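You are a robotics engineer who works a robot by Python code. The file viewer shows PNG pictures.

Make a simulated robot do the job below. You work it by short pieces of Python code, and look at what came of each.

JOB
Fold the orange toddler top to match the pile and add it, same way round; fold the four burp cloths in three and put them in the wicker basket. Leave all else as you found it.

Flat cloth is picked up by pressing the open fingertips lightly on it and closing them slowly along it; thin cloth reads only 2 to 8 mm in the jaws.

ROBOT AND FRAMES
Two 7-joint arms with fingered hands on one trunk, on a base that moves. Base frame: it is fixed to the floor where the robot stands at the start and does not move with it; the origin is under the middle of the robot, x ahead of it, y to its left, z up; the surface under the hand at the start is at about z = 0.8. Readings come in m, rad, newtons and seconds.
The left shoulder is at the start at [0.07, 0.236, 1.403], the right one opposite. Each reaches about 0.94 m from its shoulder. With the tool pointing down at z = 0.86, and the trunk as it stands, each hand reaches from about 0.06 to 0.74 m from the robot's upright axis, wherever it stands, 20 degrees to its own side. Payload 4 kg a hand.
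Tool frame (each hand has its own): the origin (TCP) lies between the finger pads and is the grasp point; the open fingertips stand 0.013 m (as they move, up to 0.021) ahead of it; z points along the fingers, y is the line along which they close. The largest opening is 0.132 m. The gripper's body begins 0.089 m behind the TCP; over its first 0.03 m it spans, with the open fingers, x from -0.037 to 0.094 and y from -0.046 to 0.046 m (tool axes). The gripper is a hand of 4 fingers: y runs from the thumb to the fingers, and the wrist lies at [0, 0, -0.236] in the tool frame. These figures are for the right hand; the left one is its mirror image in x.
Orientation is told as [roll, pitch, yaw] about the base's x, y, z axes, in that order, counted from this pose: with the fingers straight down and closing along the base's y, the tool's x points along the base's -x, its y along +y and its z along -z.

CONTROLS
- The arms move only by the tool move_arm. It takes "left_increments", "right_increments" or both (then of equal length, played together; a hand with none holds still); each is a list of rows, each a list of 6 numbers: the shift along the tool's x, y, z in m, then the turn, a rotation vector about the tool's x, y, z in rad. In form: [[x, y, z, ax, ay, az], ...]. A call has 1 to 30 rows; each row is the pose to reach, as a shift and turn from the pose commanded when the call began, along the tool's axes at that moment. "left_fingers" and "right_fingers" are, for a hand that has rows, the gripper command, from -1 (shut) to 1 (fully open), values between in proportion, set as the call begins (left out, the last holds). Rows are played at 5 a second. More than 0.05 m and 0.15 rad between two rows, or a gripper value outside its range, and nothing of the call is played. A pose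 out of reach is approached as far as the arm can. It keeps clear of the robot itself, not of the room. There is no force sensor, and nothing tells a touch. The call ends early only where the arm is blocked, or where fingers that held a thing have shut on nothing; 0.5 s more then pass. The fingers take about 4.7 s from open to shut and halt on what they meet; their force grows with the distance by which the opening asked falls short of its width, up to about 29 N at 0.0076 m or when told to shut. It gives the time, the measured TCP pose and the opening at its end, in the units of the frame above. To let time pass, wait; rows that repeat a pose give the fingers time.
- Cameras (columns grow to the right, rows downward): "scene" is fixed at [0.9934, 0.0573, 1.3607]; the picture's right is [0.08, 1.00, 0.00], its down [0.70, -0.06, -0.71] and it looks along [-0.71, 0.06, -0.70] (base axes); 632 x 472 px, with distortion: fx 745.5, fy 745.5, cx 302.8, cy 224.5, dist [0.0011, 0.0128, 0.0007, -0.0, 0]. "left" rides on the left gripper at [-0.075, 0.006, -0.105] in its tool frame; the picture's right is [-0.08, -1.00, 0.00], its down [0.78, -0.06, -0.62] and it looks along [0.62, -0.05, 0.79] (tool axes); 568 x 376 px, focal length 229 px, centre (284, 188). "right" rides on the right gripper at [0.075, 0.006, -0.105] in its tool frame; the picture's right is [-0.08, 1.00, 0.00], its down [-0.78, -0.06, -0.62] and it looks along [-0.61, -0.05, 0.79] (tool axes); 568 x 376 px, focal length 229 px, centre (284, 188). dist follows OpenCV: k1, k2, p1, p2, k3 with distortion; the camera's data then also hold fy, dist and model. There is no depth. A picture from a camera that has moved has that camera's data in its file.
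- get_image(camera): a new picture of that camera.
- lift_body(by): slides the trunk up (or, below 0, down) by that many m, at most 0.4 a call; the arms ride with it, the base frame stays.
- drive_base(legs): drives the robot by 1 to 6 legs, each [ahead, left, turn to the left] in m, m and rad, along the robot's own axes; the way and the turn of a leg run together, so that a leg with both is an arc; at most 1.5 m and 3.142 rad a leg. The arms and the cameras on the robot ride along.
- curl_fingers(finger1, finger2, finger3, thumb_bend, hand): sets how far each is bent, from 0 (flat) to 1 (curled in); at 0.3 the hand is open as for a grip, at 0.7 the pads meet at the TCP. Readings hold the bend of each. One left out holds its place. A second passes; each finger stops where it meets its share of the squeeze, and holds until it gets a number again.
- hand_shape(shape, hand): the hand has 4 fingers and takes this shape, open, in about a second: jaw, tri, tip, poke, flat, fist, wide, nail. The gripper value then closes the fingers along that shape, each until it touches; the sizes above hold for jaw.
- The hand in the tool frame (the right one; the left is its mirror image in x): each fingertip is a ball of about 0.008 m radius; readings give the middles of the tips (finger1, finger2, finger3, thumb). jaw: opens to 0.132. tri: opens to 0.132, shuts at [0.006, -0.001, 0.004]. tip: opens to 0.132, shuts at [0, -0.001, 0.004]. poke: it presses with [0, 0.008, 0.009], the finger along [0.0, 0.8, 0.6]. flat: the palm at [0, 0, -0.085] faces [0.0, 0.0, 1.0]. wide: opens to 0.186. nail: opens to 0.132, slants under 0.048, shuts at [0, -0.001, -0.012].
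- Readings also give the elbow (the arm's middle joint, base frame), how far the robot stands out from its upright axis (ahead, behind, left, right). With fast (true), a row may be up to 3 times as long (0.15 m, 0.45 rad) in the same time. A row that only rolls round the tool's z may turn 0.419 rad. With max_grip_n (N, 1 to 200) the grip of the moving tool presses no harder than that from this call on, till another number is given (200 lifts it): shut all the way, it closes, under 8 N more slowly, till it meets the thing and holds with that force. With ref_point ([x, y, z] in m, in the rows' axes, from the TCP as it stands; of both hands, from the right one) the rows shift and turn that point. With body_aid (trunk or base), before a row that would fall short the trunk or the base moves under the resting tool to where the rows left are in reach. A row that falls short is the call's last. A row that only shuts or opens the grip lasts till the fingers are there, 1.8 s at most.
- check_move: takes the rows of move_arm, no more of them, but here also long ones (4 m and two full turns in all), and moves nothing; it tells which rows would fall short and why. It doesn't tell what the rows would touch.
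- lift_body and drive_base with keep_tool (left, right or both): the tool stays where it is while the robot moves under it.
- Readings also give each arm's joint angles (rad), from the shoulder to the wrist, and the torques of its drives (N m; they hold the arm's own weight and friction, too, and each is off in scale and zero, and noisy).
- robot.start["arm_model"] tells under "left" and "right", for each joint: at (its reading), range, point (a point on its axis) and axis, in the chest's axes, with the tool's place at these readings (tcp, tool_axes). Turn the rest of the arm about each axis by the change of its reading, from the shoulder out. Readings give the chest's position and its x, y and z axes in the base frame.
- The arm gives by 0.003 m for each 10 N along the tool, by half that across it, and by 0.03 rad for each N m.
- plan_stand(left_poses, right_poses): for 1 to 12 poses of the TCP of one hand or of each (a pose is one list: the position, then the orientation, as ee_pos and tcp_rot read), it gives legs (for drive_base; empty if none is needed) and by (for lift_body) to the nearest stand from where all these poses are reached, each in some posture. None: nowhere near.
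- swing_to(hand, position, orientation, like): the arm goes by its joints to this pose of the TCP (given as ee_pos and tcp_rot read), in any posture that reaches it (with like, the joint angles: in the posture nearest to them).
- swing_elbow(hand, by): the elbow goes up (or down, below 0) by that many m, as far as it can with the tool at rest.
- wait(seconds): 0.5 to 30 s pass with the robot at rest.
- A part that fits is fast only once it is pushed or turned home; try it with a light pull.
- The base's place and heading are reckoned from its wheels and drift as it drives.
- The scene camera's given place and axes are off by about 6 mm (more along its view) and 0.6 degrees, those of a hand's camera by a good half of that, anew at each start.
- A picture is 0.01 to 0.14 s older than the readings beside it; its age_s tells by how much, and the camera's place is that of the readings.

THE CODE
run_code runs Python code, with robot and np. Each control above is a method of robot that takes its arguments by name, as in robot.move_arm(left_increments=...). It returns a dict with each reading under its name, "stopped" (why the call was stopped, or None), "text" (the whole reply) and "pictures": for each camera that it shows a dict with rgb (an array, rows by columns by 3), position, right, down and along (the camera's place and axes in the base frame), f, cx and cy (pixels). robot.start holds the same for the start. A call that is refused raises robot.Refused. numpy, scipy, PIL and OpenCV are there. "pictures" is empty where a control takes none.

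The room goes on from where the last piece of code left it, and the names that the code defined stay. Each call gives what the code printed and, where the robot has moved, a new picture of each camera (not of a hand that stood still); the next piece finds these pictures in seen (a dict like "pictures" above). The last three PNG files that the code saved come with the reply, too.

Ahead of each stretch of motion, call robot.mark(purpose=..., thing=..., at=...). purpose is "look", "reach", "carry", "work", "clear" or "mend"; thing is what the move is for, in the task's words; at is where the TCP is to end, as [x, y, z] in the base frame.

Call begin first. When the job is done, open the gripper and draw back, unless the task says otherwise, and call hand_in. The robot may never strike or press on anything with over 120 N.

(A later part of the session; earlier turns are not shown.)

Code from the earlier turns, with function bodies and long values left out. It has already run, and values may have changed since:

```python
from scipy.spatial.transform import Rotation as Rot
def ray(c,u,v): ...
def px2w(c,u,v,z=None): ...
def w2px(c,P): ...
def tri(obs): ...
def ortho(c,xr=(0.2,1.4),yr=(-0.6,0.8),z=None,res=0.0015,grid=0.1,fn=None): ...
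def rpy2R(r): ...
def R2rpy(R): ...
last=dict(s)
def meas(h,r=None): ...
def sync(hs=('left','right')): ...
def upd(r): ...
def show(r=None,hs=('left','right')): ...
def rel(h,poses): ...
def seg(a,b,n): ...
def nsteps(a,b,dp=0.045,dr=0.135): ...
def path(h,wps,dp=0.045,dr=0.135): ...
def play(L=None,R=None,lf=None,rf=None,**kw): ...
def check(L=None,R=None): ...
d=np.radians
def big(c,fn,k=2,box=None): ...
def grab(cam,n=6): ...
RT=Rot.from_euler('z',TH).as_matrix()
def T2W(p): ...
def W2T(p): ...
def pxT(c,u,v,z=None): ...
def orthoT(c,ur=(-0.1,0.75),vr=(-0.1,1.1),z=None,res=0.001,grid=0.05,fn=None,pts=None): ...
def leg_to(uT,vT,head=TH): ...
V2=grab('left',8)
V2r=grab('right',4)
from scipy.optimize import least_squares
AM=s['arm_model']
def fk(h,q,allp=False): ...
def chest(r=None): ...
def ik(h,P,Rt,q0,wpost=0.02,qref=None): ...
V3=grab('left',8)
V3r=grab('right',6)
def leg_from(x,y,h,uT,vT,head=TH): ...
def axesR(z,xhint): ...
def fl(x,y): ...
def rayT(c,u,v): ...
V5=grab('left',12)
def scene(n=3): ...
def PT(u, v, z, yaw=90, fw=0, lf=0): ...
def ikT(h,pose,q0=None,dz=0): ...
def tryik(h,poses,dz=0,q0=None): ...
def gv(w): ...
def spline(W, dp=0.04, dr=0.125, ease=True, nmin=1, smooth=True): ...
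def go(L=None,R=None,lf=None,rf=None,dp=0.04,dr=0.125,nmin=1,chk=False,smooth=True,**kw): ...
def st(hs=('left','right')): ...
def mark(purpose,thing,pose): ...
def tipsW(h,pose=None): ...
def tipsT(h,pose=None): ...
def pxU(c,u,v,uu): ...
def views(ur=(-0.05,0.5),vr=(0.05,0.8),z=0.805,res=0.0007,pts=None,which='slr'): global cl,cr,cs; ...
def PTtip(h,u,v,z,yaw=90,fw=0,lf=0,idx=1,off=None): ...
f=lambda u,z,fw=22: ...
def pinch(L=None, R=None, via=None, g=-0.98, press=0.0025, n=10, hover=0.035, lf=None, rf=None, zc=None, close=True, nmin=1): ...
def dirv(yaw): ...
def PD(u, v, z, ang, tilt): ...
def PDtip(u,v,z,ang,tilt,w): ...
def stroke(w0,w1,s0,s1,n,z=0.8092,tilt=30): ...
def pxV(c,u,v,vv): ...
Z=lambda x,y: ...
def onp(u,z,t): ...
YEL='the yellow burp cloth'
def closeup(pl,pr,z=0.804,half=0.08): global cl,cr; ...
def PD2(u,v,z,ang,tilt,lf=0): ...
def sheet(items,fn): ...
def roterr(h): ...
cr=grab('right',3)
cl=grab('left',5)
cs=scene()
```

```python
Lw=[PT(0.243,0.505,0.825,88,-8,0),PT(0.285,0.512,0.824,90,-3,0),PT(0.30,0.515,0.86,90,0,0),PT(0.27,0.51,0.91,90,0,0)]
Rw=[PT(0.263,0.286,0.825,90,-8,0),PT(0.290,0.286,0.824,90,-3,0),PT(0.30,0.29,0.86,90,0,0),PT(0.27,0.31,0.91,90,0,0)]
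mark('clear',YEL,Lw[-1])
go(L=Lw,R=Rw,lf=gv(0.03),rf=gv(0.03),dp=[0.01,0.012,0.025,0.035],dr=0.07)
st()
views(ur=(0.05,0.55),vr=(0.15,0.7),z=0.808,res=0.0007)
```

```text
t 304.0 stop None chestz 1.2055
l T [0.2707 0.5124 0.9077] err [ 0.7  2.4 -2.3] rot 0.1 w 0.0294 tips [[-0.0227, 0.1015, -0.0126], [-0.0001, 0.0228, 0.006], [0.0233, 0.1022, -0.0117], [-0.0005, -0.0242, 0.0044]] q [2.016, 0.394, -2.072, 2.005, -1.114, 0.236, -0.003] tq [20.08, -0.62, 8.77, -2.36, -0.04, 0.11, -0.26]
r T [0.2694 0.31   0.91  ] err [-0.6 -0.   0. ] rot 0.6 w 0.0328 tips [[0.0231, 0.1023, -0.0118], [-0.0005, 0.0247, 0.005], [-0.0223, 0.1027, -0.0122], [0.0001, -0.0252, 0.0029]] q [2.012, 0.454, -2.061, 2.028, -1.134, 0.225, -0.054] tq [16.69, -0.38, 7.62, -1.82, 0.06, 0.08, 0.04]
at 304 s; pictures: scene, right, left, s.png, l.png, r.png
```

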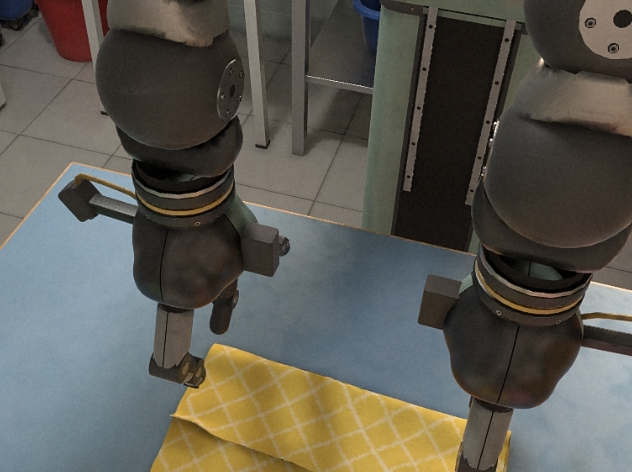

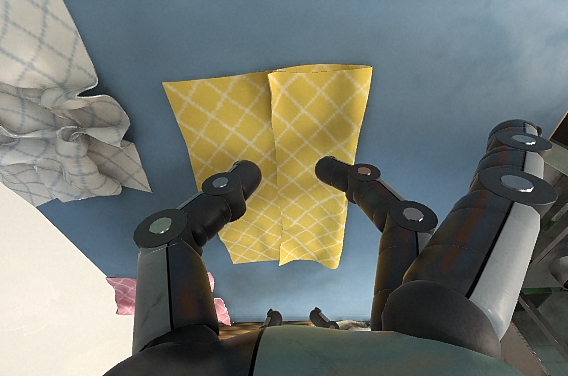

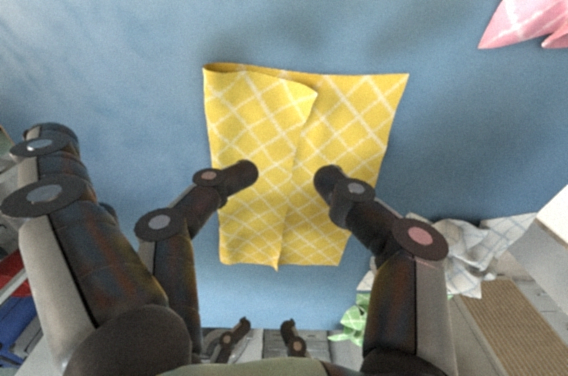

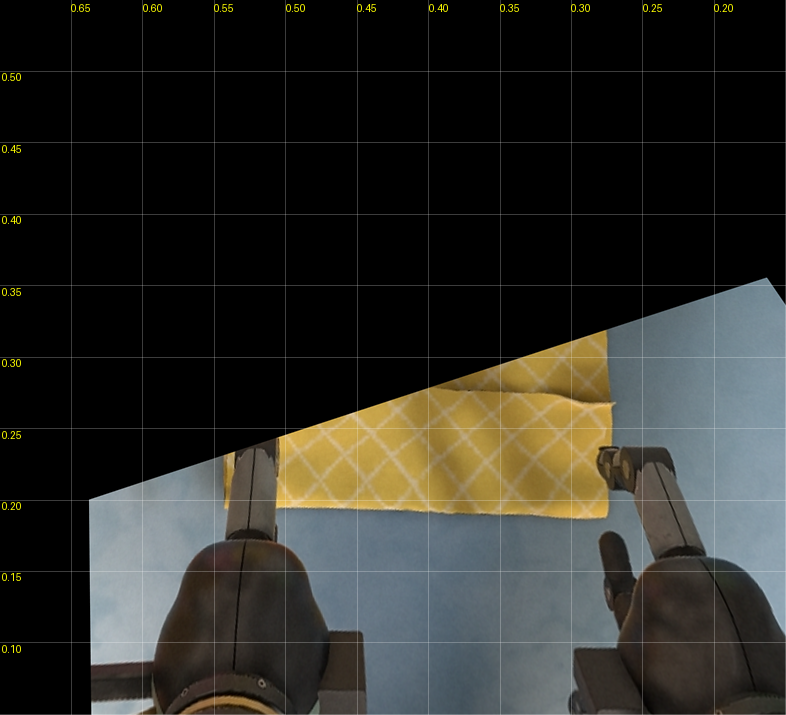

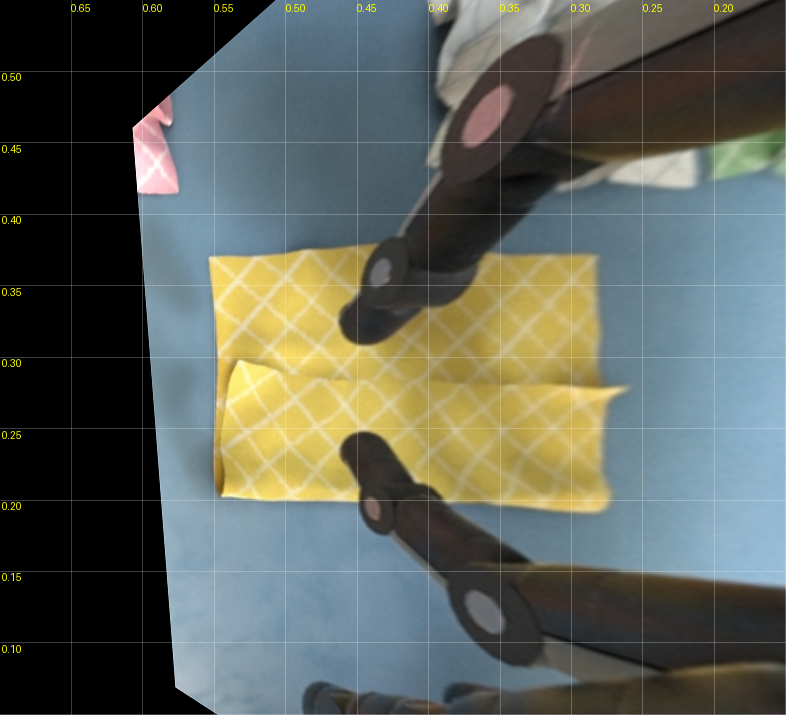

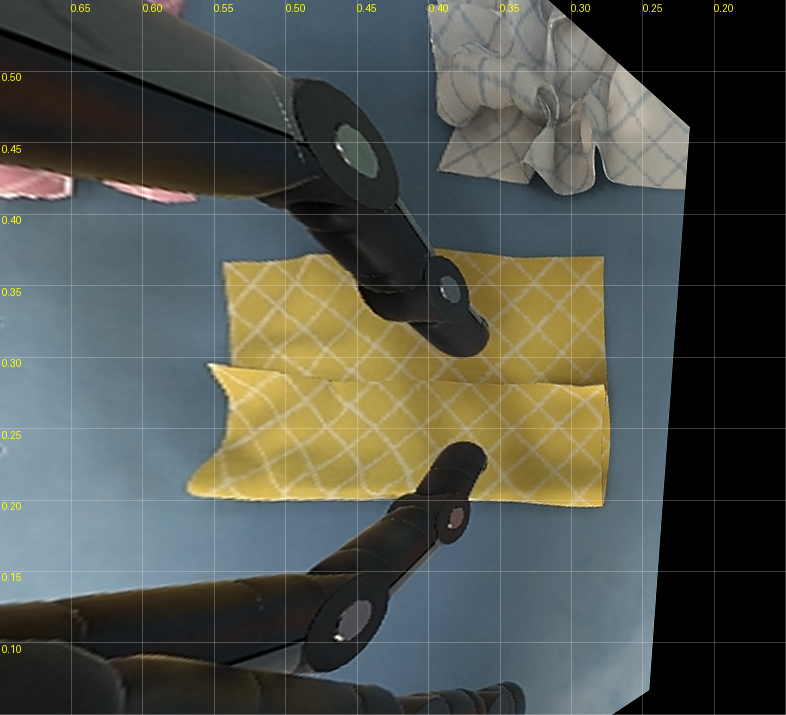

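```python
def ikB(h,pose,base,q0=None,cz=1.2055):
    cR=RT@Rot.from_euler('z',d(base[2])).as_matrix(); cp=T2W([base[0],base[1],cz])+cR@np.array([0.004,0,0])
    q0=last[h+'_joint angles'] if q0 is None else q0
    x,e,er,el=ik(h,cR.T@(pose[0]-cp),cR.T@pose[1],np.array(q0))
    p,R,pts=fk(h,x,True)
    return x,e,er,[W2T(cR@np.array(a)+cp) for a in list(pts)+[p]]
def segd(a,b,c,e):
    t=np.linspace(0,1,25)[:,None]; A=a+(b-a)*t; B=c+(e-c)*t
    return np.linalg.norm(A[:,None]-B[None],axis=-1).min()
def evalB(base,seq,cz=1.2055,pr=True):
    q={'left':None,'right':None}; out=[]
    for pl,pr_ in seq:
        r={}
        for h,p in(('left',pl),('right',pr_)):
            x,e,er,pts=ikB(h,p,base,q[h],cz); q[h]=x; r[h]=(x,e,er,pts)
        Lp,Rp=r['left'][3],r['right'][3]
        dm=min(segd(Lp[i],Lp[j],Rp[k],Rp[l]) for i,j in((3,4),(4,6),(6,7)) for k,l in((3,4),(4,6),(6,7)))
        if pr:
            print('  L',np.round(r['left'][0],2),round(r['left'][1],3),'el',np.round(Lp[3],2),' R',np.round(r['right'][0],2),round(r['right'][1],3),'el',np.round(Rp[3],2),'d',round(dm,3))
seq=[(PT(0.325,0.92,1.08,180),PT(0.49,0.92,1.08,180)),(PT(0.325,0.92,0.98,180),PT(0.49,0.92,0.98,180)),(PT(0.325,0.83,0.90,180),PT(0.49,0.83,0.90,180)),(PT(0.325,0.91,0.83,180,0,12),PT(0.49,0.91,0.83,180,0,12))]
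for base in [(-0.19,0.58,40),(-0.16,0.58,40),(-0.16,0.62,45),(-0.17,0.66,35),(-0.15,0.55,55)]:
    print(base); evalB(base,seq)
```

```text
(-0.19, 0.58, 40)
  L [ 2.2  -0.35 -2.4   0.86 -1.12  1.12  0.51] 0.0 el [0.01 0.87 1.38]  R [ 2.02 -0.04 -2.57  0.57 -1.28  1.05 -1.85] 0.012 el [0.24 0.67 1.33] d 0.064
  L [ 2.04 -0.28 -2.32  0.97 -1.05  0.85  0.61] 0.0 el [0.02 0.91 1.34]  R [ 1.84 -0.06 -2.57  0.5  -1.19  0.99 -1.8 ] 0.006 el [0.25 0.69 1.27] d 0.073
  L [ 1.92 -0.37 -2.23  1.04 -1.01  0.66  0.79] 0.0 el [0.04 0.88 1.3 ]  R [ 1.88  0.27 -2.39  1.02 -1.08  0.63 -1.67] 0.0 el [0.32 0.6  1.29] d 0.122
  L [ 1.71 -0.4  -2.3   0.85 -1.16  0.43  0.6 ] 0.0 el [0.05 0.88 1.23]  R [ 1.68  0.23 -2.29  0.85 -0.84  0.55 -1.61] 0.0 el [0.32 0.62 1.22] d 0.115
(-0.16, 0.58, 40)
  L [ 2.17 -0.2  -2.12  0.98 -1.37  0.85  0.4 ] 0.0 el [0.02 0.91 1.38]  R [ 2.04 -0.07 -2.57  0.61 -1.31  1.07 -1.83] 0.006 el [0.26 0.68 1.34] d 0.066
  L [ 2.   -0.14 -2.08  1.11 -1.24  0.63  0.54] 0.0 el [0.03 0.95 1.33]  R [ 1.86 -0.09 -2.57  0.54 -1.24  1.01 -1.79] 0.0 el [0.27 0.7  1.28] d 0.076
  L [ 1.86 -0.24 -2.03  1.18 -1.18  0.46  0.75] 0.0 el [0.06 0.92 1.29]  R [ 1.93  0.31 -2.36  1.18 -1.05  0.56 -1.56] 0.0 el [0.35 0.59 1.3 ] d 0.129
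  L [ 1.76 -0.29 -2.23  1.08 -1.14  0.33  0.7 ] 0.0 el [0.07 0.92 1.25]  R [ 1.73  0.28 -2.28  1.03 -0.82  0.46 -1.52] 0.0 el [0.35 0.61 1.24] d 0.131
(-0.16, 0.62, 45)
  L [ 2.22 -0.39 -2.17  0.92 -1.27  0.98  0.48] 0.0 el [0.02 0.91 1.38]  R [ 2.2   0.17 -2.57  0.99 -1.22  0.97 -1.69] 0.0 el [0.3  0.68 1.39] d 0.087
  L [ 2.04 -0.33 -2.12  1.04 -1.16  0.73  0.61] 0.0 el [0.03 0.94 1.34]  R [ 2.07  0.27 -2.47  1.11 -1.09  0.75 -1.56] 0.0 el [0.33 0.67 1.35] d 0.116
  L [ 1.69 -0.4  -1.75  0.95 -1.44  0.22  0.57] 0.001 el [0.06 0.94 1.24]  R [ 2.06  0.54 -2.48  1.45 -0.98  0.49 -1.49] 0.0 el [0.37 0.59 1.33] d 0.133
  L [ 1.52 -0.4  -1.8   0.81 -1.47 -0.08  0.44] 0.002 el [0.06 0.94 1.19]  R [ 1.85  0.52 -2.39  1.33 -0.73  0.37 -1.44] 0.0 el [0.38 0.61 1.27] d 0.136
(-0.17, 0.66, 35)
  L [ 2.15 -0.16 -1.95  1.1  -1.44  0.72  0.58] 0.0 el [0.04 0.99 1.38]  R [ 2.1  -0.03 -2.57  0.74 -1.31  1.08 -1.89] 0.001 el [0.26 0.71 1.36] d 0.068
  L [ 1.98 -0.11 -1.95  1.22 -1.31  0.53  0.71] 0.0 el [0.05 1.02 1.33]  R [ 1.97  0.08 -2.4   0.9  -1.19  0.8  -1.73] 0.0 el [0.3  0.69 1.32] d 0.098
  L [ 1.84 -0.27 -1.95  1.2  -1.23  0.4   0.89] 0.0 el [0.08 0.97 1.28]  R [ 1.96  0.39 -2.35  1.3  -1.05  0.51 -1.62] 0.0 el [0.34 0.59 1.31] d 0.131
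  L [ 1.75 -0.31 -2.15  1.14 -1.22  0.28  0.84] 0.0 el [0.09 0.97 1.25]  R [ 1.76  0.36 -2.27  1.18 -0.82  0.41 -1.58] 0.0 el [0.35 0.61 1.25] d 0.134
(-0.15, 0.55, 55)
  L [ 2.3  -0.4  -2.35  1.01 -0.71  1.08  0.74] 0.01 el [-0.03  0.85  1.4 ]  R [ 2.17  0.26 -2.57  0.9  -1.33  0.94 -1.72] 0.0 el [0.31 0.67 1.38] d 0.144
  L [ 2.   -0.4  -2.14  0.91 -1.11  0.75  0.44] 0.009 el [-0.01  0.89  1.32]  R [ 2.04  0.37 -2.45  1.05 -1.18  0.71 -1.56] 0.0 el [0.35 0.66 1.34] d 0.145
  L [ 1.66 -0.4  -1.71  0.93 -1.39  0.16  0.39] 0.012 el [0.01 0.9  1.23]  R [ 2.05  0.67 -2.44  1.44 -1.06  0.44 -1.46] 0.0 el [0.4  0.57 1.32] d 0.171
  L [ 1.4  -0.4  -1.52  0.72 -1.46 -0.39  0.12] 0.012 el [0.01 0.9  1.16]  R [ 1.84  0.64 -2.36  1.32 -0.79  0.33 -1.41] 0.0 el [0.4  0.6  1.26] d 0.177
at 304 s; pictures: none, as the robot has not moved
```

```python
x,y,hd=last['robot x, y, heading']
Rb=Rot.from_euler('z',hd).as_matrix(); pb=np.array([x,y,0])
def onplane(c,u,v,n,p0):
    r=ray(c,u,v); o=np.array(c['position']); t=((p0-o)@n)/(r@n); return o+t*r
big(cs,'s.png',2,(320,0,632,280))
for px in [(453,100),(447,200)]:
    P=onplane(cs,*px,Rb[:,1],pb); print(np.round(Rb.T@(P-pb),3))
for xf in (0.06,0.08,0.1):
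    print(xf,[np.round(Rb.T@(onplane(cs,*px,Rb[:,0],pb+Rb[:,0]*xf)-pb),3) for px in [(372,150),(397,150),(413,150),(480,150),(365,230)]])
print(W2T(pb))
```

```text
[-0.02  -0.     0.841]
[-0.246 -0.     0.481]
0.06 [array([ 0.06 , -0.077,  0.806]), array([ 0.06 , -0.047,  0.813]), array([ 0.06 , -0.029,  0.818]), array([0.06 , 0.045, 0.837]), array([ 0.06 , -0.077,  0.672])]
0.08 [array([ 0.08 , -0.073,  0.822]), array([ 0.08 , -0.044,  0.829]), array([ 0.08 , -0.026,  0.834]), array([0.08 , 0.046, 0.852]), array([ 0.08 , -0.073,  0.692])]
0.1 [array([ 0.1  , -0.069,  0.838]), array([ 0.1  , -0.041,  0.845]), array([ 0.1  , -0.024,  0.85 ]), array([0.1  , 0.046, 0.868]), array([ 0.1  , -0.069,  0.713])]
[-0.18970273  0.41981201  0.        ]
at 304 s; pictures: s.png
```

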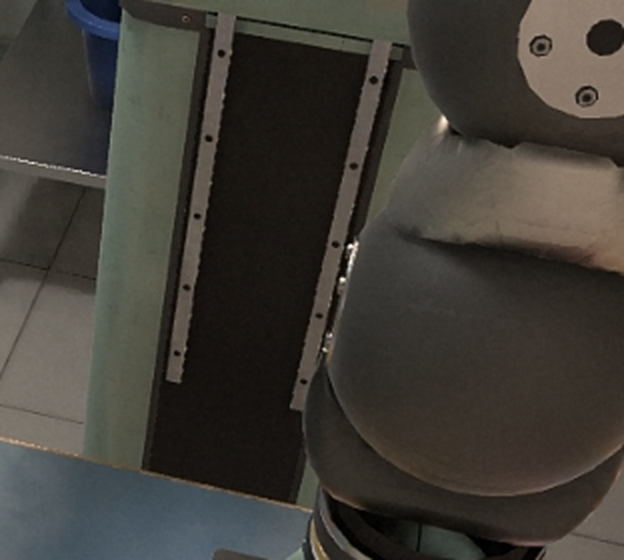

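```python
pics={k:v for k,v in globals().items() if isinstance(v,dict) and 'rgb' in v}
for k,v in pics.items(): print(k,v['rgb'].shape,np.round(W2T(np.array(v['position'])),2),np.round(np.array(v['along'])@RT,2))
big(cl,'l.png',2); big(cr,'r.png',2)
```

```text
v (376, 568, 3) [-0.01  0.47  1.1 ] [-0.55 -0.28 -0.78]
c (376, 568, 3) [-0.11  0.63  1.45] [ 0.4   0.08 -0.91]
V1 (376, 568, 3) [-0.11  0.63  1.45] [ 0.4   0.08 -0.91]
V2 (376, 568, 3) [-0.1   0.63  1.45] [ 0.4   0.08 -0.91]
V2r (376, 568, 3) [0.06 0.14 1.06] [ 0.58  0.19 -0.79]
S2 (472, 632, 3) [0.56 0.47 1.36] [-0.68 -0.22 -0.7 ]
V3 (376, 568, 3) [0.05 0.61 1.18] [-0.55 -0.28 -0.79]
V3r (376, 568, 3) [ 0.13 -0.    1.1 ] [-0.19  0.59 -0.79]
V4 (376, 568, 3) [ 0.01 -0.03  1.01] [-0.46  0.53  0.72]
V5 (376, 568, 3) [0.32 0.82 1.11] [-0.62 -0.05 -0.79]
V5r (376, 568, 3) [0.14 0.2  1.08] [ 0.05  0.61 -0.79]
S3 (472, 632, 3) [0.56 0.47 1.36] [-0.68 -0.22 -0.7 ]
cr (376, 568, 3) [0.26 0.23 1.01] [ 0.04  0.62 -0.78]
cl (376, 568, 3) [0.27 0.59 1.01] [ 0.05 -0.61 -0.79]
cs (472, 632, 3) [0.55 0.48 1.36] [-0.68 -0.22 -0.7 ]
cr2 (376, 568, 3) [0.1  0.23 0.92] [-0.06  0.62 -0.78]
c1 (376, 568, 3) [0.38 0.59 0.92] [-0.24 -0.57 -0.79]
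c1r (376, 568, 3) [0.38 0.27 1.05] [ 0.08  0.66 -0.75]
c2 (376, 568, 3) [0.38 0.59 0.92] [-0.23 -0.57 -0.79]
c2r (376, 568, 3) [0.38 0.27 1.05] [ 0.08  0.66 -0.75]
at 304 s; pictures: l.png, r.png
```

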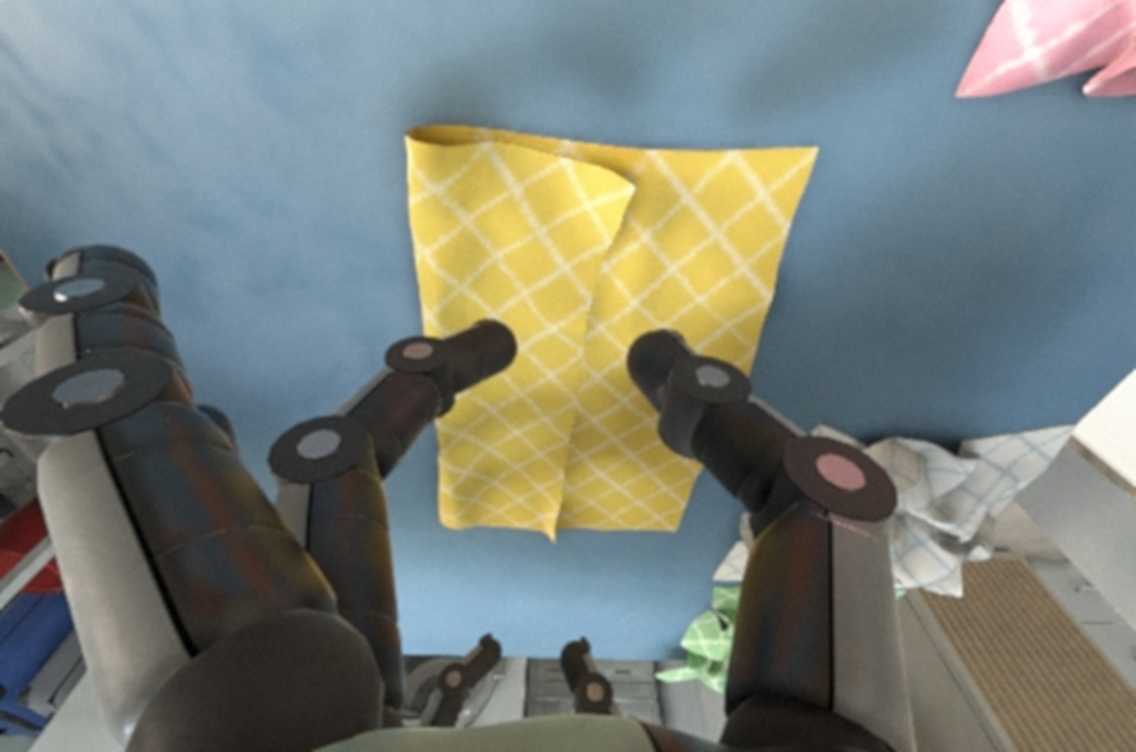

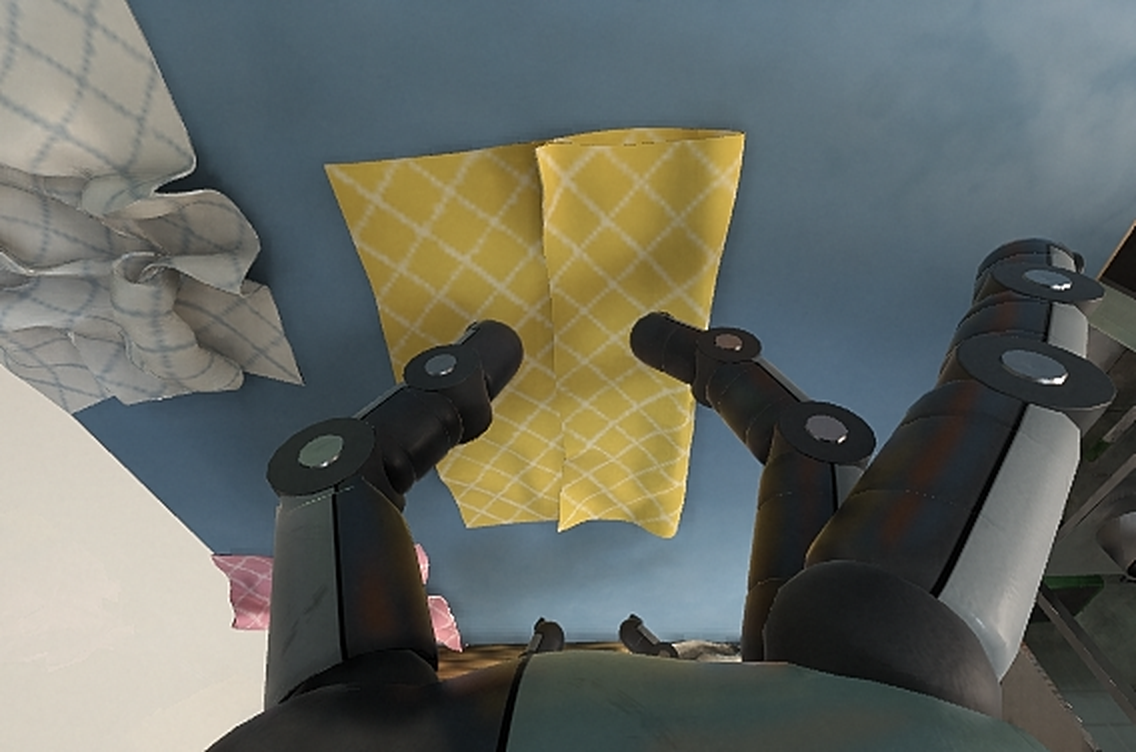

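```python
big(V2,'a.png',2.2); orthoT(V2,(0.0,0.7),(0.55,1.1),0.89,0.0008,fn='b.png'); big(V5,'c.png',2)
print(W2T(np.array(V2['position'])))
```

```text
[-0.10499386  0.62803069  1.4461    ]
at 304 s; pictures: a.png, b.png, c.png
```

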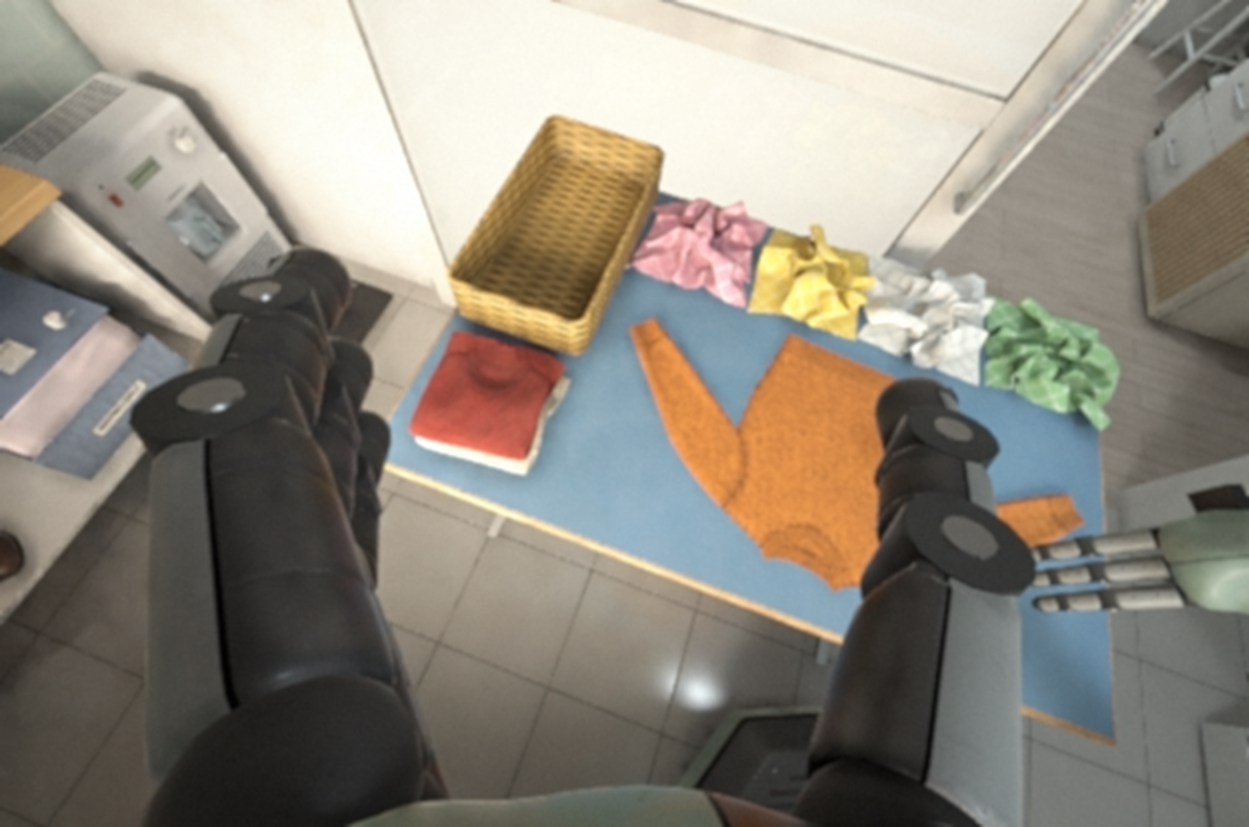

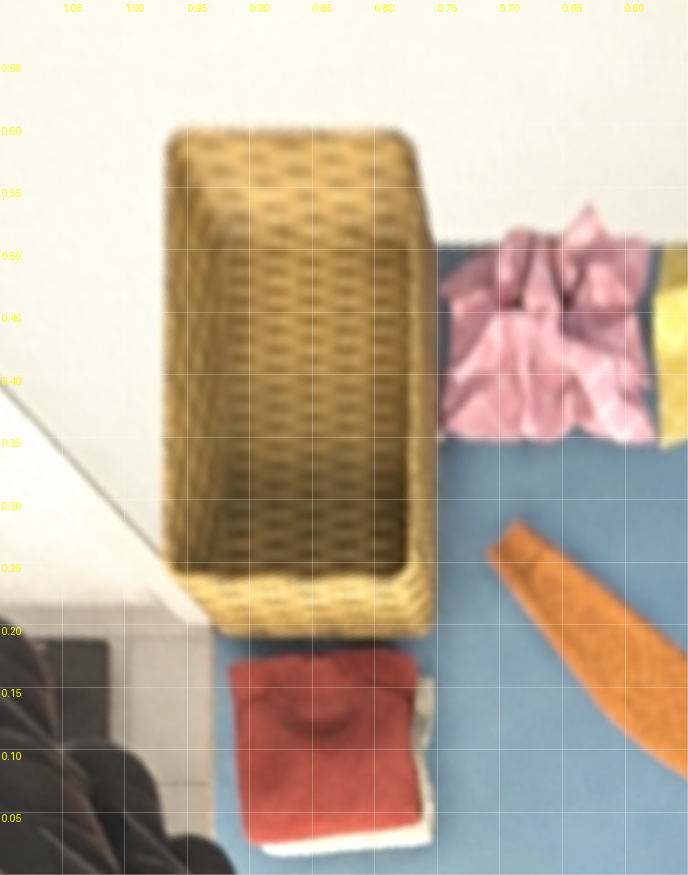

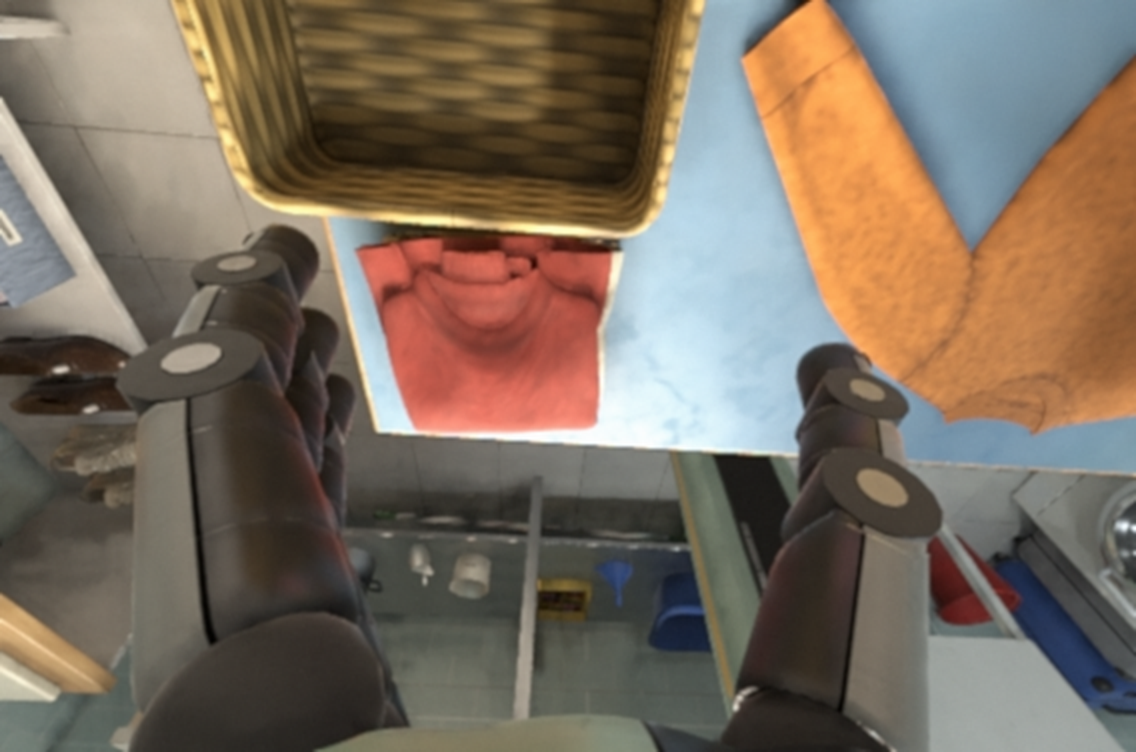

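```python
def marg(h,q):
    rg=np.array(AM[h]['range']); return np.minimum(q-rg[:,0],rg[:,1]-q)
def ikB2(h,pose,base,q0,cz):
    cR=RT@Rot.from_euler('z',d(base[2])).as_matrix(); cp=T2W([base[0],base[1],cz])+cR@np.array([0.004,0,0])
    P,Rt=cR.T@(pose[0]-cp),cR.T@pose[1]; rg=np.array(AM[h]['range']); qn=np.array([1.9,0.3,-2.1,1.6,-1.1,0.4,0])
    def f(q):
        p,R=fk(h,q); m=np.minimum(q-rg[:,0],rg[:,1]-q)
        return np.r_[(p-P)*30,Rot.from_matrix(R.T@Rt).as_rotvec()*6,0.01*(q-qn),0.3*np.maximum(0,0.35-m)]
    x=least_squares(f,np.clip(q0,rg[:,0]+1e-3,rg[:,1]-1e-3),bounds=(rg[:,0],rg[:,1]),xtol=1e-4,ftol=1e-5).x
    p,R,pts=fk(h,x,True)
    return x,np.linalg.norm(p-P),[W2T(cR@np.array(a)+cp) for a in list(pts)+[p]]
def score(base,seq,cz,pr=False):
    q={h:np.array(last[h+'_joint angles']) for h in('left','right')}; ml=mr=dm=9; em=0
    for pl,pr_ in seq:
        r={}
        for h,p in(('left',pl),('right',pr_)):
            r[h]=ikB2(h,p,base,q[h],cz); q[h]=r[h][0]; em=max(em,r[h][1])
        Lp,Rp=r['left'][2],r['right'][2]
        dd=min(segd(Lp[i],Lp[j],Rp[k],Rp[l]) for i,j in((3,4),(4,6),(6,7)) for k,l in((3,4),(4,6),(6,7)))
        ml=min(ml,marg('left',q['left']).min()); mr=min(mr,marg('right',q['right']).min()); dm=min(dm,dd)
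        if pr: print('  L',np.round(q['left'],2),'el',np.round(Lp[3],2),' R',np.round(q['right'],2),'el',np.round(Rp[3],2),'d',round(dd,3))
    return round(ml,2),round(mr,2),round(dm,3),round(em,4)
def mkseq(fl=0,lfh=0):
    return [(PT(0.32,0.90,1.07,180,fl,lfh),PT(0.50,0.90,1.07,180,0,lfh)),(PT(0.32,0.92,0.98,180,fl,lfh),PT(0.50,0.92,0.98,180,0,lfh)),(PT(0.32,0.83,0.90,180,fl,lfh),PT(0.50,0.83,0.90,180,0,lfh)),(PT(0.32,0.91,0.83,180,fl,12),PT(0.50,0.91,0.83,180,0,12))]
import itertools,time
t0=time.time(); res=[]
for b in itertools.product((-0.16,),(0.54,0.58,0.62,0.66),(30,40,50)):
    for fl,lfh in((0,0),(8,10)):
        print(b,fl,lfh,score(b,mkseq(fl,lfh),1.2055),score(b,mkseq(fl,lfh),1.25))
print(time.time()-t0)
```

```text
(-0.16, 0.54, 30) 0 0 (np.float64(0.31), np.float64(0.0), np.float64(0.092), np.float64(0.0205)) (np.float64(0.34), np.float64(0.0), np.float64(0.092), np.float64(0.0201))
(-0.16, 0.54, 30) 8 10 (np.float64(0.35), np.float64(0.0), np.float64(0.124), np.float64(0.0071)) (np.float64(0.35), np.float64(0.0), np.float64(0.125), np.float64(0.0081))
(-0.16, 0.54, 40) 0 0 (np.float64(0.19), np.float64(0.0), np.float64(0.086), np.float64(0.0106)) (np.float64(0.18), np.float64(0.0), np.float64(0.089), np.float64(0.0082))
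(-0.16, 0.54, 40) 8 10 (np.float64(0.24), np.float64(0.11), np.float64(0.129), np.float64(0.0002)) (np.float64(0.24), np.float64(0.24), np.float64(0.139), np.float64(0.0001))
(-0.16, 0.54, 50) 0 0 (np.float64(0.0), np.float64(0.0), np.float64(0.1), np.float64(0.004)) (np.float64(0.0), np.float64(0.04), np.float64(0.103), np.float64(0.0035))
(-0.16, 0.54, 50) 8 10 (np.float64(0.02), np.float64(0.24), np.float64(0.162), np.float64(0.0001)) (np.float64(0.01), np.float64(0.29), np.float64(0.172), np.float64(0.0001))
(-0.16, 0.58, 30) 0 0 (np.float64(0.34), np.float64(0.0), np.float64(0.09), np.float64(0.0129)) (np.float64(0.34), np.float64(0.0), np.float64(0.092), np.float64(0.0115))
(-0.16, 0.58, 30) 8 10 (np.float64(0.35), np.float64(0.0), np.float64(0.122), np.float64(0.0004)) (np.float64(0.35), np.float64(0.09), np.float64(0.124), np.float64(0.0005))
(-0.16, 0.58, 40) 0 0 (np.float64(0.14), np.float64(0.0), np.float64(0.087), np.float64(0.0041)) (np.float64(0.13), np.float64(0.0), np.float64(0.092), np.float64(0.001))
(-0.16, 0.58, 40) 8 10 (np.float64(0.17), np.float64(0.25), np.float64(0.153), np.float64(0.0001)) (np.float64(0.16), np.float64(0.31), np.float64(0.164), np.float64(0.0001))
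(-0.16, 0.58, 50) 0 0 (np.float64(0.0), np.float64(0.07), np.float64(0.128), np.float64(0.0057)) (np.float64(0.0), np.float64(0.16), np.float64(0.132), np.float64(0.0064))
(-0.16, 0.58, 50) 8 10 (np.float64(0.0), np.float64(0.25), np.float64(0.175), np.float64(0.001)) (np.float64(0.0), np.float64(0.29), np.float64(0.18), np.float64(0.0011))
(-0.16, 0.62, 30) 0 0 (np.float64(0.31), np.float64(0.0), np.float64(0.088), np.float64(0.0065)) (np.float64(0.3), np.float64(0.0), np.float64(0.09), np.float64(0.0038))
(-0.16, 0.62, 30) 8 10 (np.float64(0.29), np.float64(0.23), np.float64(0.137), np.float64(0.0001)) (np.float64(0.28), np.float64(0.31), np.float64(0.15), np.float64(0.0))
(-0.16, 0.62, 40) 0 0 (np.float64(0.08), np.float64(0.04), np.float64(0.102), np.float64(0.0002)) (np.float64(0.06), np.float64(0.15), np.float64(0.116), np.float64(0.0001))
(-0.16, 0.62, 40) 8 10 (np.float64(0.09), np.float64(0.28), np.float64(0.168), np.float64(0.0001)) (np.float64(0.08), np.float64(0.33), np.float64(0.176), np.float64(0.0001))
(-0.16, 0.62, 50) 0 0 (np.float64(0.0), np.float64(0.12), np.float64(0.145), np.float64(0.0095)) (np.float64(0.0), np.float64(0.17), np.float64(0.147), np.float64(0.01))
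(-0.16, 0.62, 50) 8 10 (np.float64(0.0), np.float64(0.24), np.float64(0.18), np.float64(0.0067)) (np.float64(0.0), np.float64(0.28), np.float64(0.18), np.float64(0.0067))
(-0.16, 0.66, 30) 0 0 (np.float64(0.23), np.float64(0.0), np.float64(0.09), np.float64(0.0009)) (np.float64(0.23), np.float64(0.1), np.float64(0.102), np.float64(0.0002))
(-0.16, 0.66, 30) 8 10 (np.float64(0.2), np.float64(0.3), np.float64(0.155), np.float64(0.0)) (np.float64(0.19), np.float64(0.34), np.float64(0.165), np.float64(0.0))
(-0.16, 0.66, 40) 0 0 (np.float64(0.01), np.float64(0.14), np.float64(0.122), np.float64(0.0001)) (np.float64(0.0), np.float64(0.2), np.float64(0.133), np.float64(0.0002))
(-0.16, 0.66, 40) 8 10 (np.float64(0.01), np.float64(0.29), np.float64(0.177), np.float64(0.0001)) (np.float64(0.0), np.float64(0.33), np.float64(0.18), np.float64(0.0001))
(-0.16, 0.66, 50) 0 0 (np.float64(0.0), np.float64(0.12), np.float64(0.159), np.float64(0.0148)) (np.float64(0.0), np.float64(0.16), np.float64(0.16), np.float64(0.0152))
(-0.16, 0.66, 50) 8 10 (np.float64(0.0), np.float64(0.21), np.float64(0.18), np.float64(0.0139)) (np.float64(0.0), np.float64(0.25), np.float64(0.18), np.float64(0.0138))
8.422525644302368
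at 304 s; pictures: none, as the robot has not moved
```

```python
for z in (0.0,0.15,0.25,0.35):
    print(z,[np.round(px2w(V2,u/2.2,v/2.2,z)[:2],3) for u,v in [(740,712),(680,785),(820,708),(492,535),(822,662)]])
print([np.round(pxT(V2,u/2.2,v/2.2,0),3) for u,v in [(492,535),(822,662)]])
print(robot.start.get('stands out'))
big(V3,'a.png',2); big(V2r,'b.png',2); big(V3r,'c.png',2)
```

```text
0.0 [array([0.244, 0.079]), array([0.103, 0.247]), array([ 0.24, -0.13]), array([0.713, 0.719]), array([ 0.345, -0.158])]
0.15 [array([0.265, 0.118]), array([0.138, 0.269]), array([ 0.261, -0.069]), array([0.685, 0.692]), array([ 0.355, -0.094])]
0.25 [array([0.279, 0.145]), array([0.162, 0.283]), array([ 0.276, -0.028]), array([0.666, 0.675]), array([ 0.362, -0.051])]
0.35 [array([0.293, 0.171]), array([0.185, 0.298]), array([0.29 , 0.013]), array([0.648, 0.657]), array([ 0.369, -0.009])]
[array([0.043, 0.971, 0.   ]), array([0.042, 0.02 , 0.   ])]
[0.53, 0.29, 0.59, 0.3]
at 304 s; pictures: a.png, b.png, c.png
```

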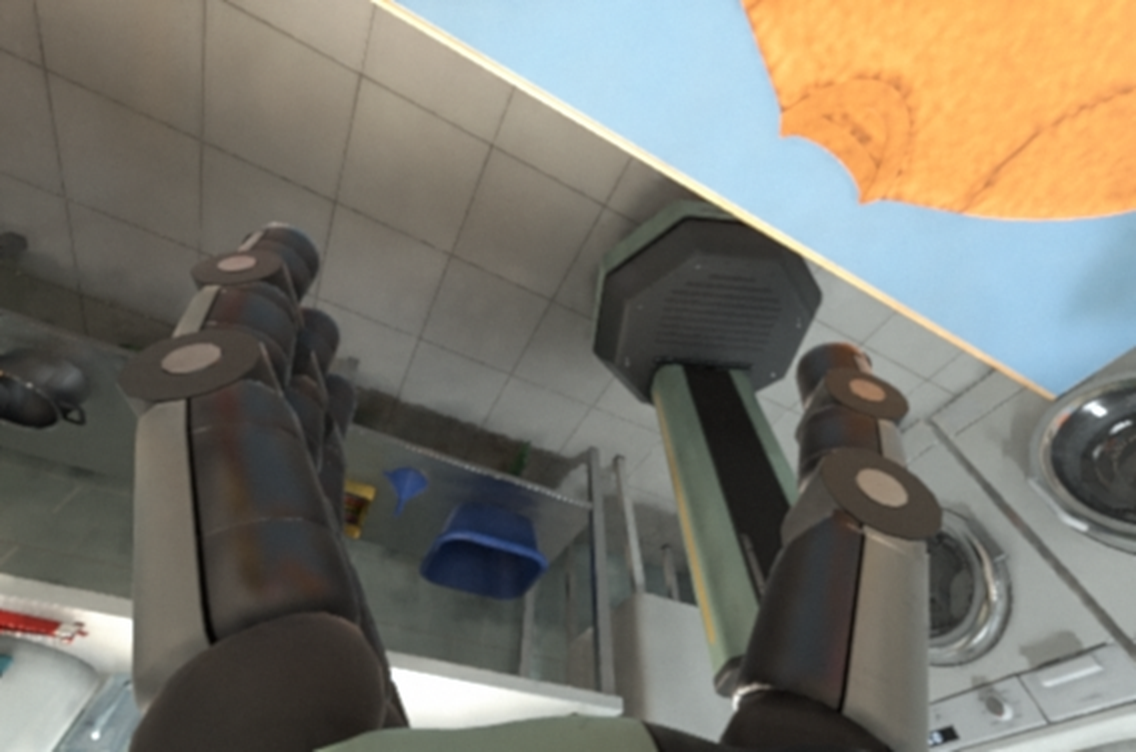

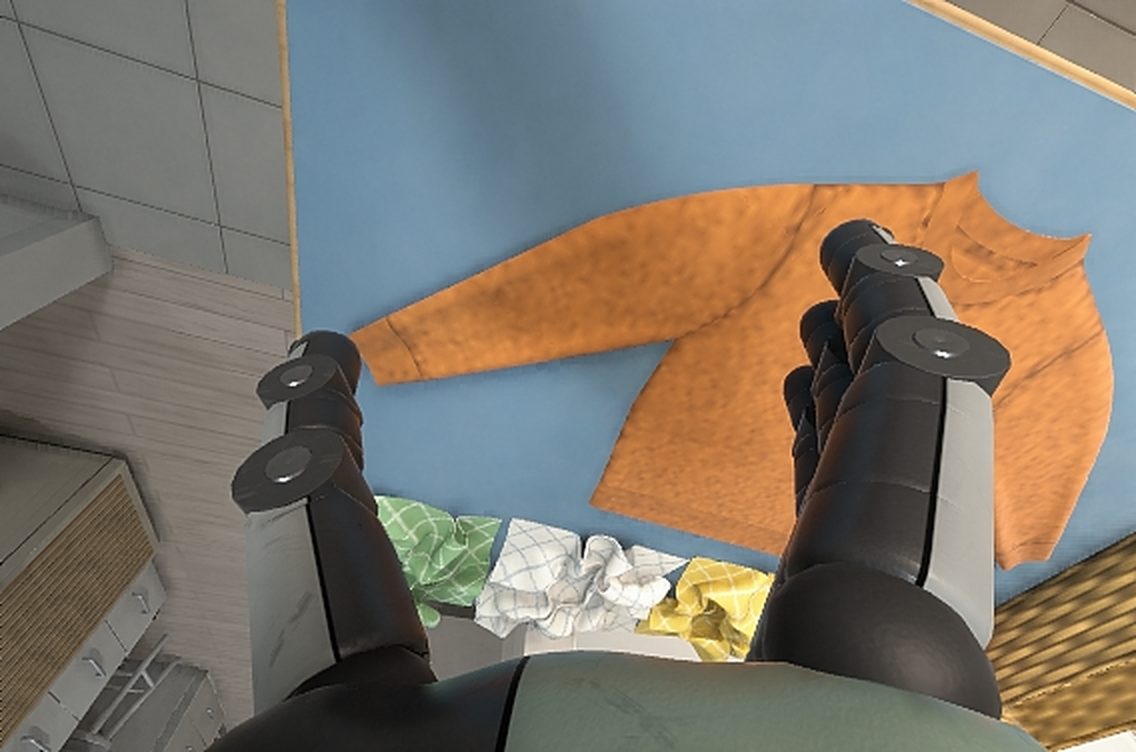

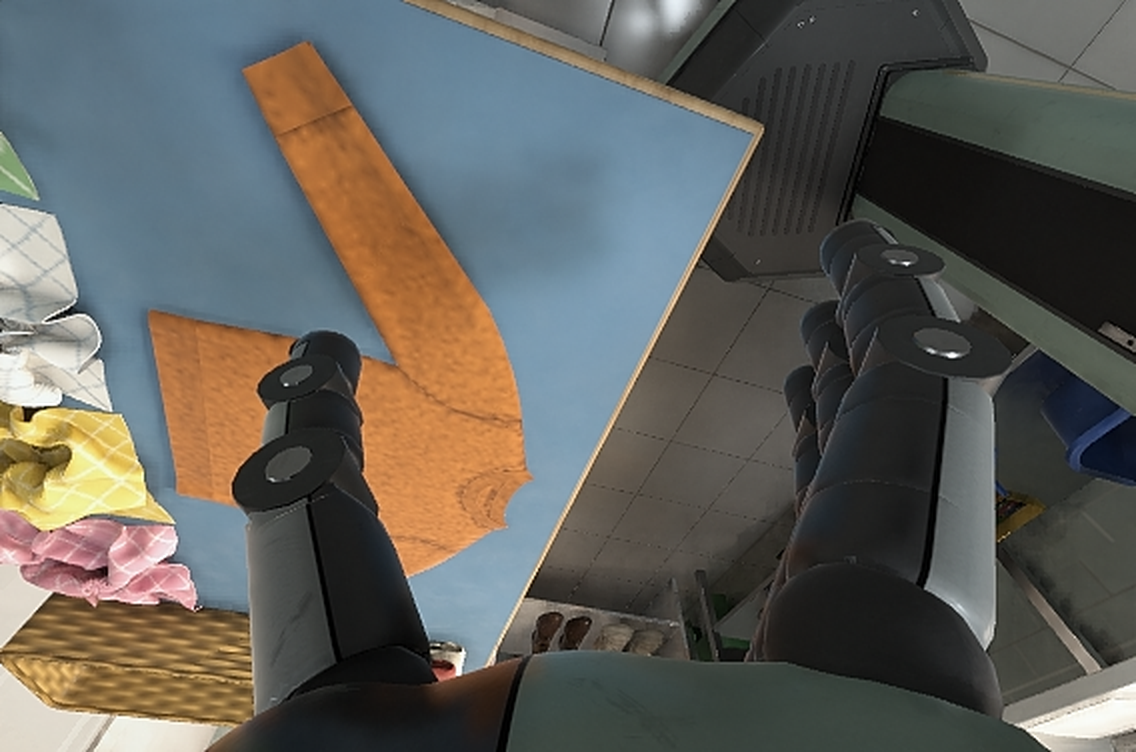

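```python
Lg=PT(0.205,0.5005,0.8155,91.5); Rg=PT(0.200,0.3225,0.8135,91.5)
mark('reach',YEL,Lg)
upd(robot.hand_shape(shape='jaw',hand='left')); upd(robot.hand_shape(shape='jaw',hand='right'))
go(L=[PT(0.205,0.5005,0.84,91.5)],R=[PT(0.200,0.3225,0.84,91.5)],lf=gv(0.028),rf=gv(0.028),nmin=16)
st(); closeup((0.21,0.50),(0.21,0.32),z=0.81)
```

```text
t 309.6 stop None chestz 1.2068
l T [0.2058 0.5026 0.8378] err [ 0.8  2.1 -2.2] rot 0.1 w 0.0279 tips [[-0.0235, 0.0208, 0.0044], [0.0002, 0.0222, 0.0047], [0.0234, 0.0211, 0.0049], [0.0001, -0.0221, 0.0044]] q [1.864, 0.354, -2.101, 2.145, -1.07, 0.009, 0.18] tq [18.47, -0.8, 8.63, 0.09, 0.02, 0.11, -0.17]
r T [0.1994 0.3228 0.8401] err [-0.6  0.3  0.1] rot 0.7 w 0.0286 tips [[0.023, 0.0217, 0.0047], [-0.0007, 0.0211, 0.0056], [-0.0232, 0.021, 0.0047], [-0.0007, -0.0223, 0.0026]] q [1.869, 0.407, -2.107, 2.187, -1.072, -0.007, 0.098] tq [15.64, -0.04, 7.51, -0.12, 0.06, 0.08, 0.1]
at 310 s; pictures: scene, right, left, a.png
```

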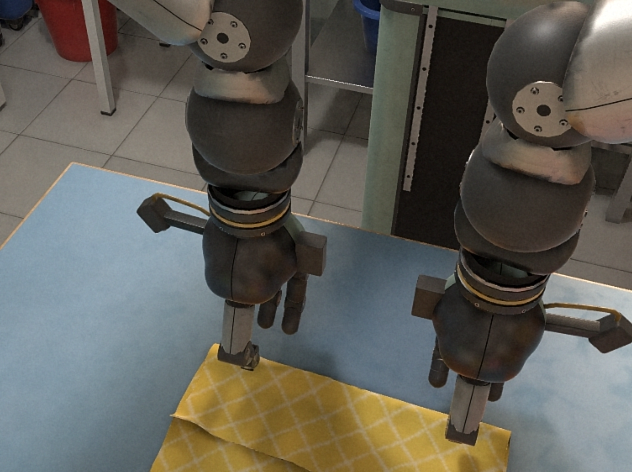

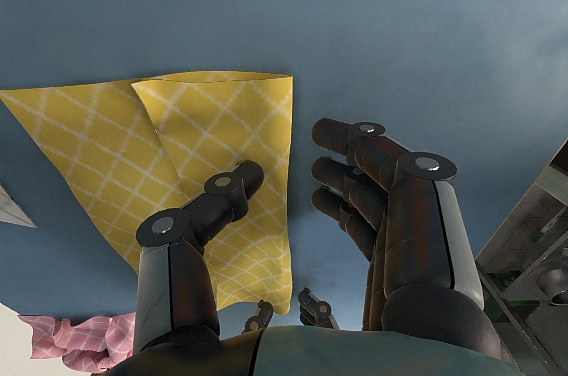

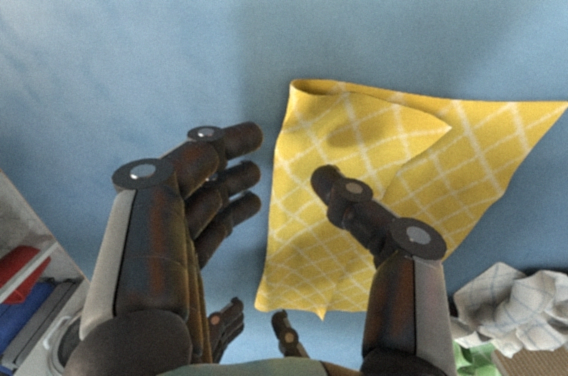

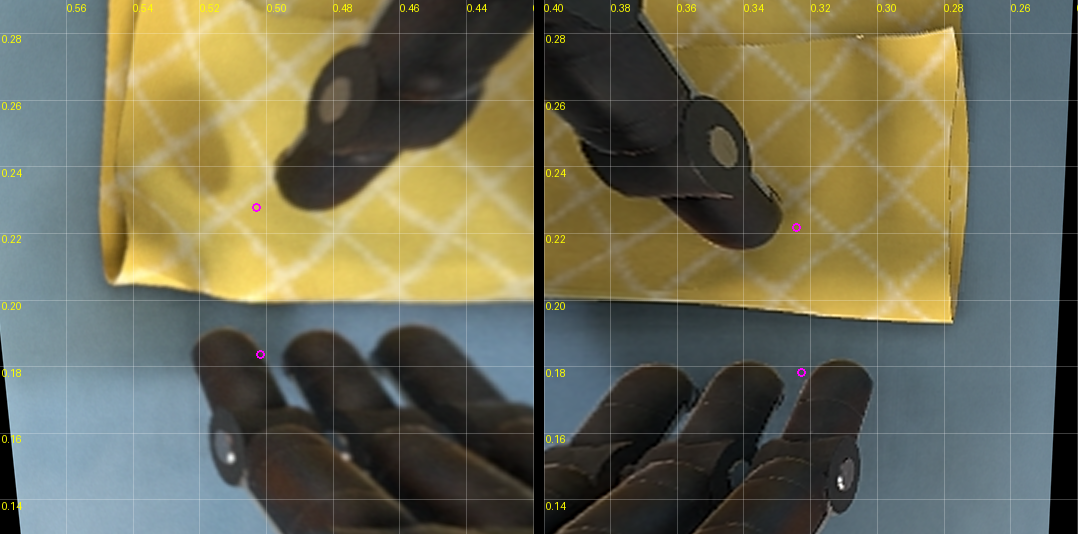

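```python
Lg=PT(0.206,0.5005,0.8155,91.5); Rg=PT(0.204,0.3225,0.8135,91.5)
go(L=[Lg],R=[Rg],dp=0.012)
Le=PT(0.218,0.5005,0.8160,91.5); Re=PT(0.216,0.3225,0.8140,91.5)
play(L=seg(Lg,Le,5)+[Le]*2,R=seg(Rg,Re,5)+[Re]*2,lf=-0.98,rf=-0.98,max_grip_n=14)
st(); big(grab('left',4),'l.png',2); big(grab('right',2),'r.png',2)
```

```text
t 312.7 stop None chestz 1.2071
l T [0.2185 0.5023 0.816 ] err [0.5 1.8 0. ] rot 0.2 w 0.0 tips [[-0.0228, 0.0036, 0.0058], [0.0009, 0.0069, 0.0063], [0.0231, 0.0026, 0.006], [-0.0002, -0.0114, 0.0051]] q [1.826, 0.337, -2.14, 2.077, -1.037, -0.016, 0.127] tq [17.93, -0.95, 6.64, 0.35, -0.14, 0.04, -0.17]
r T [0.2151 0.3233 0.8162] err [-0.9  0.8  2.2] rot 0.7 w 0.0 tips [[0.0234, 0.0013, 0.0062], [0.0006, 0.007, 0.0076], [-0.0224, 0.0019, 0.006], [0.0005, -0.0105, 0.0057]] q [1.815, 0.393, -2.133, 2.105, -1.049, -0.035, 0.031] tq [15.33, 0.64, 6.13, 0.02, 0.01, -0.05, 0.07]
at 313 s; pictures: scene, right, left, l.png, r.png
```

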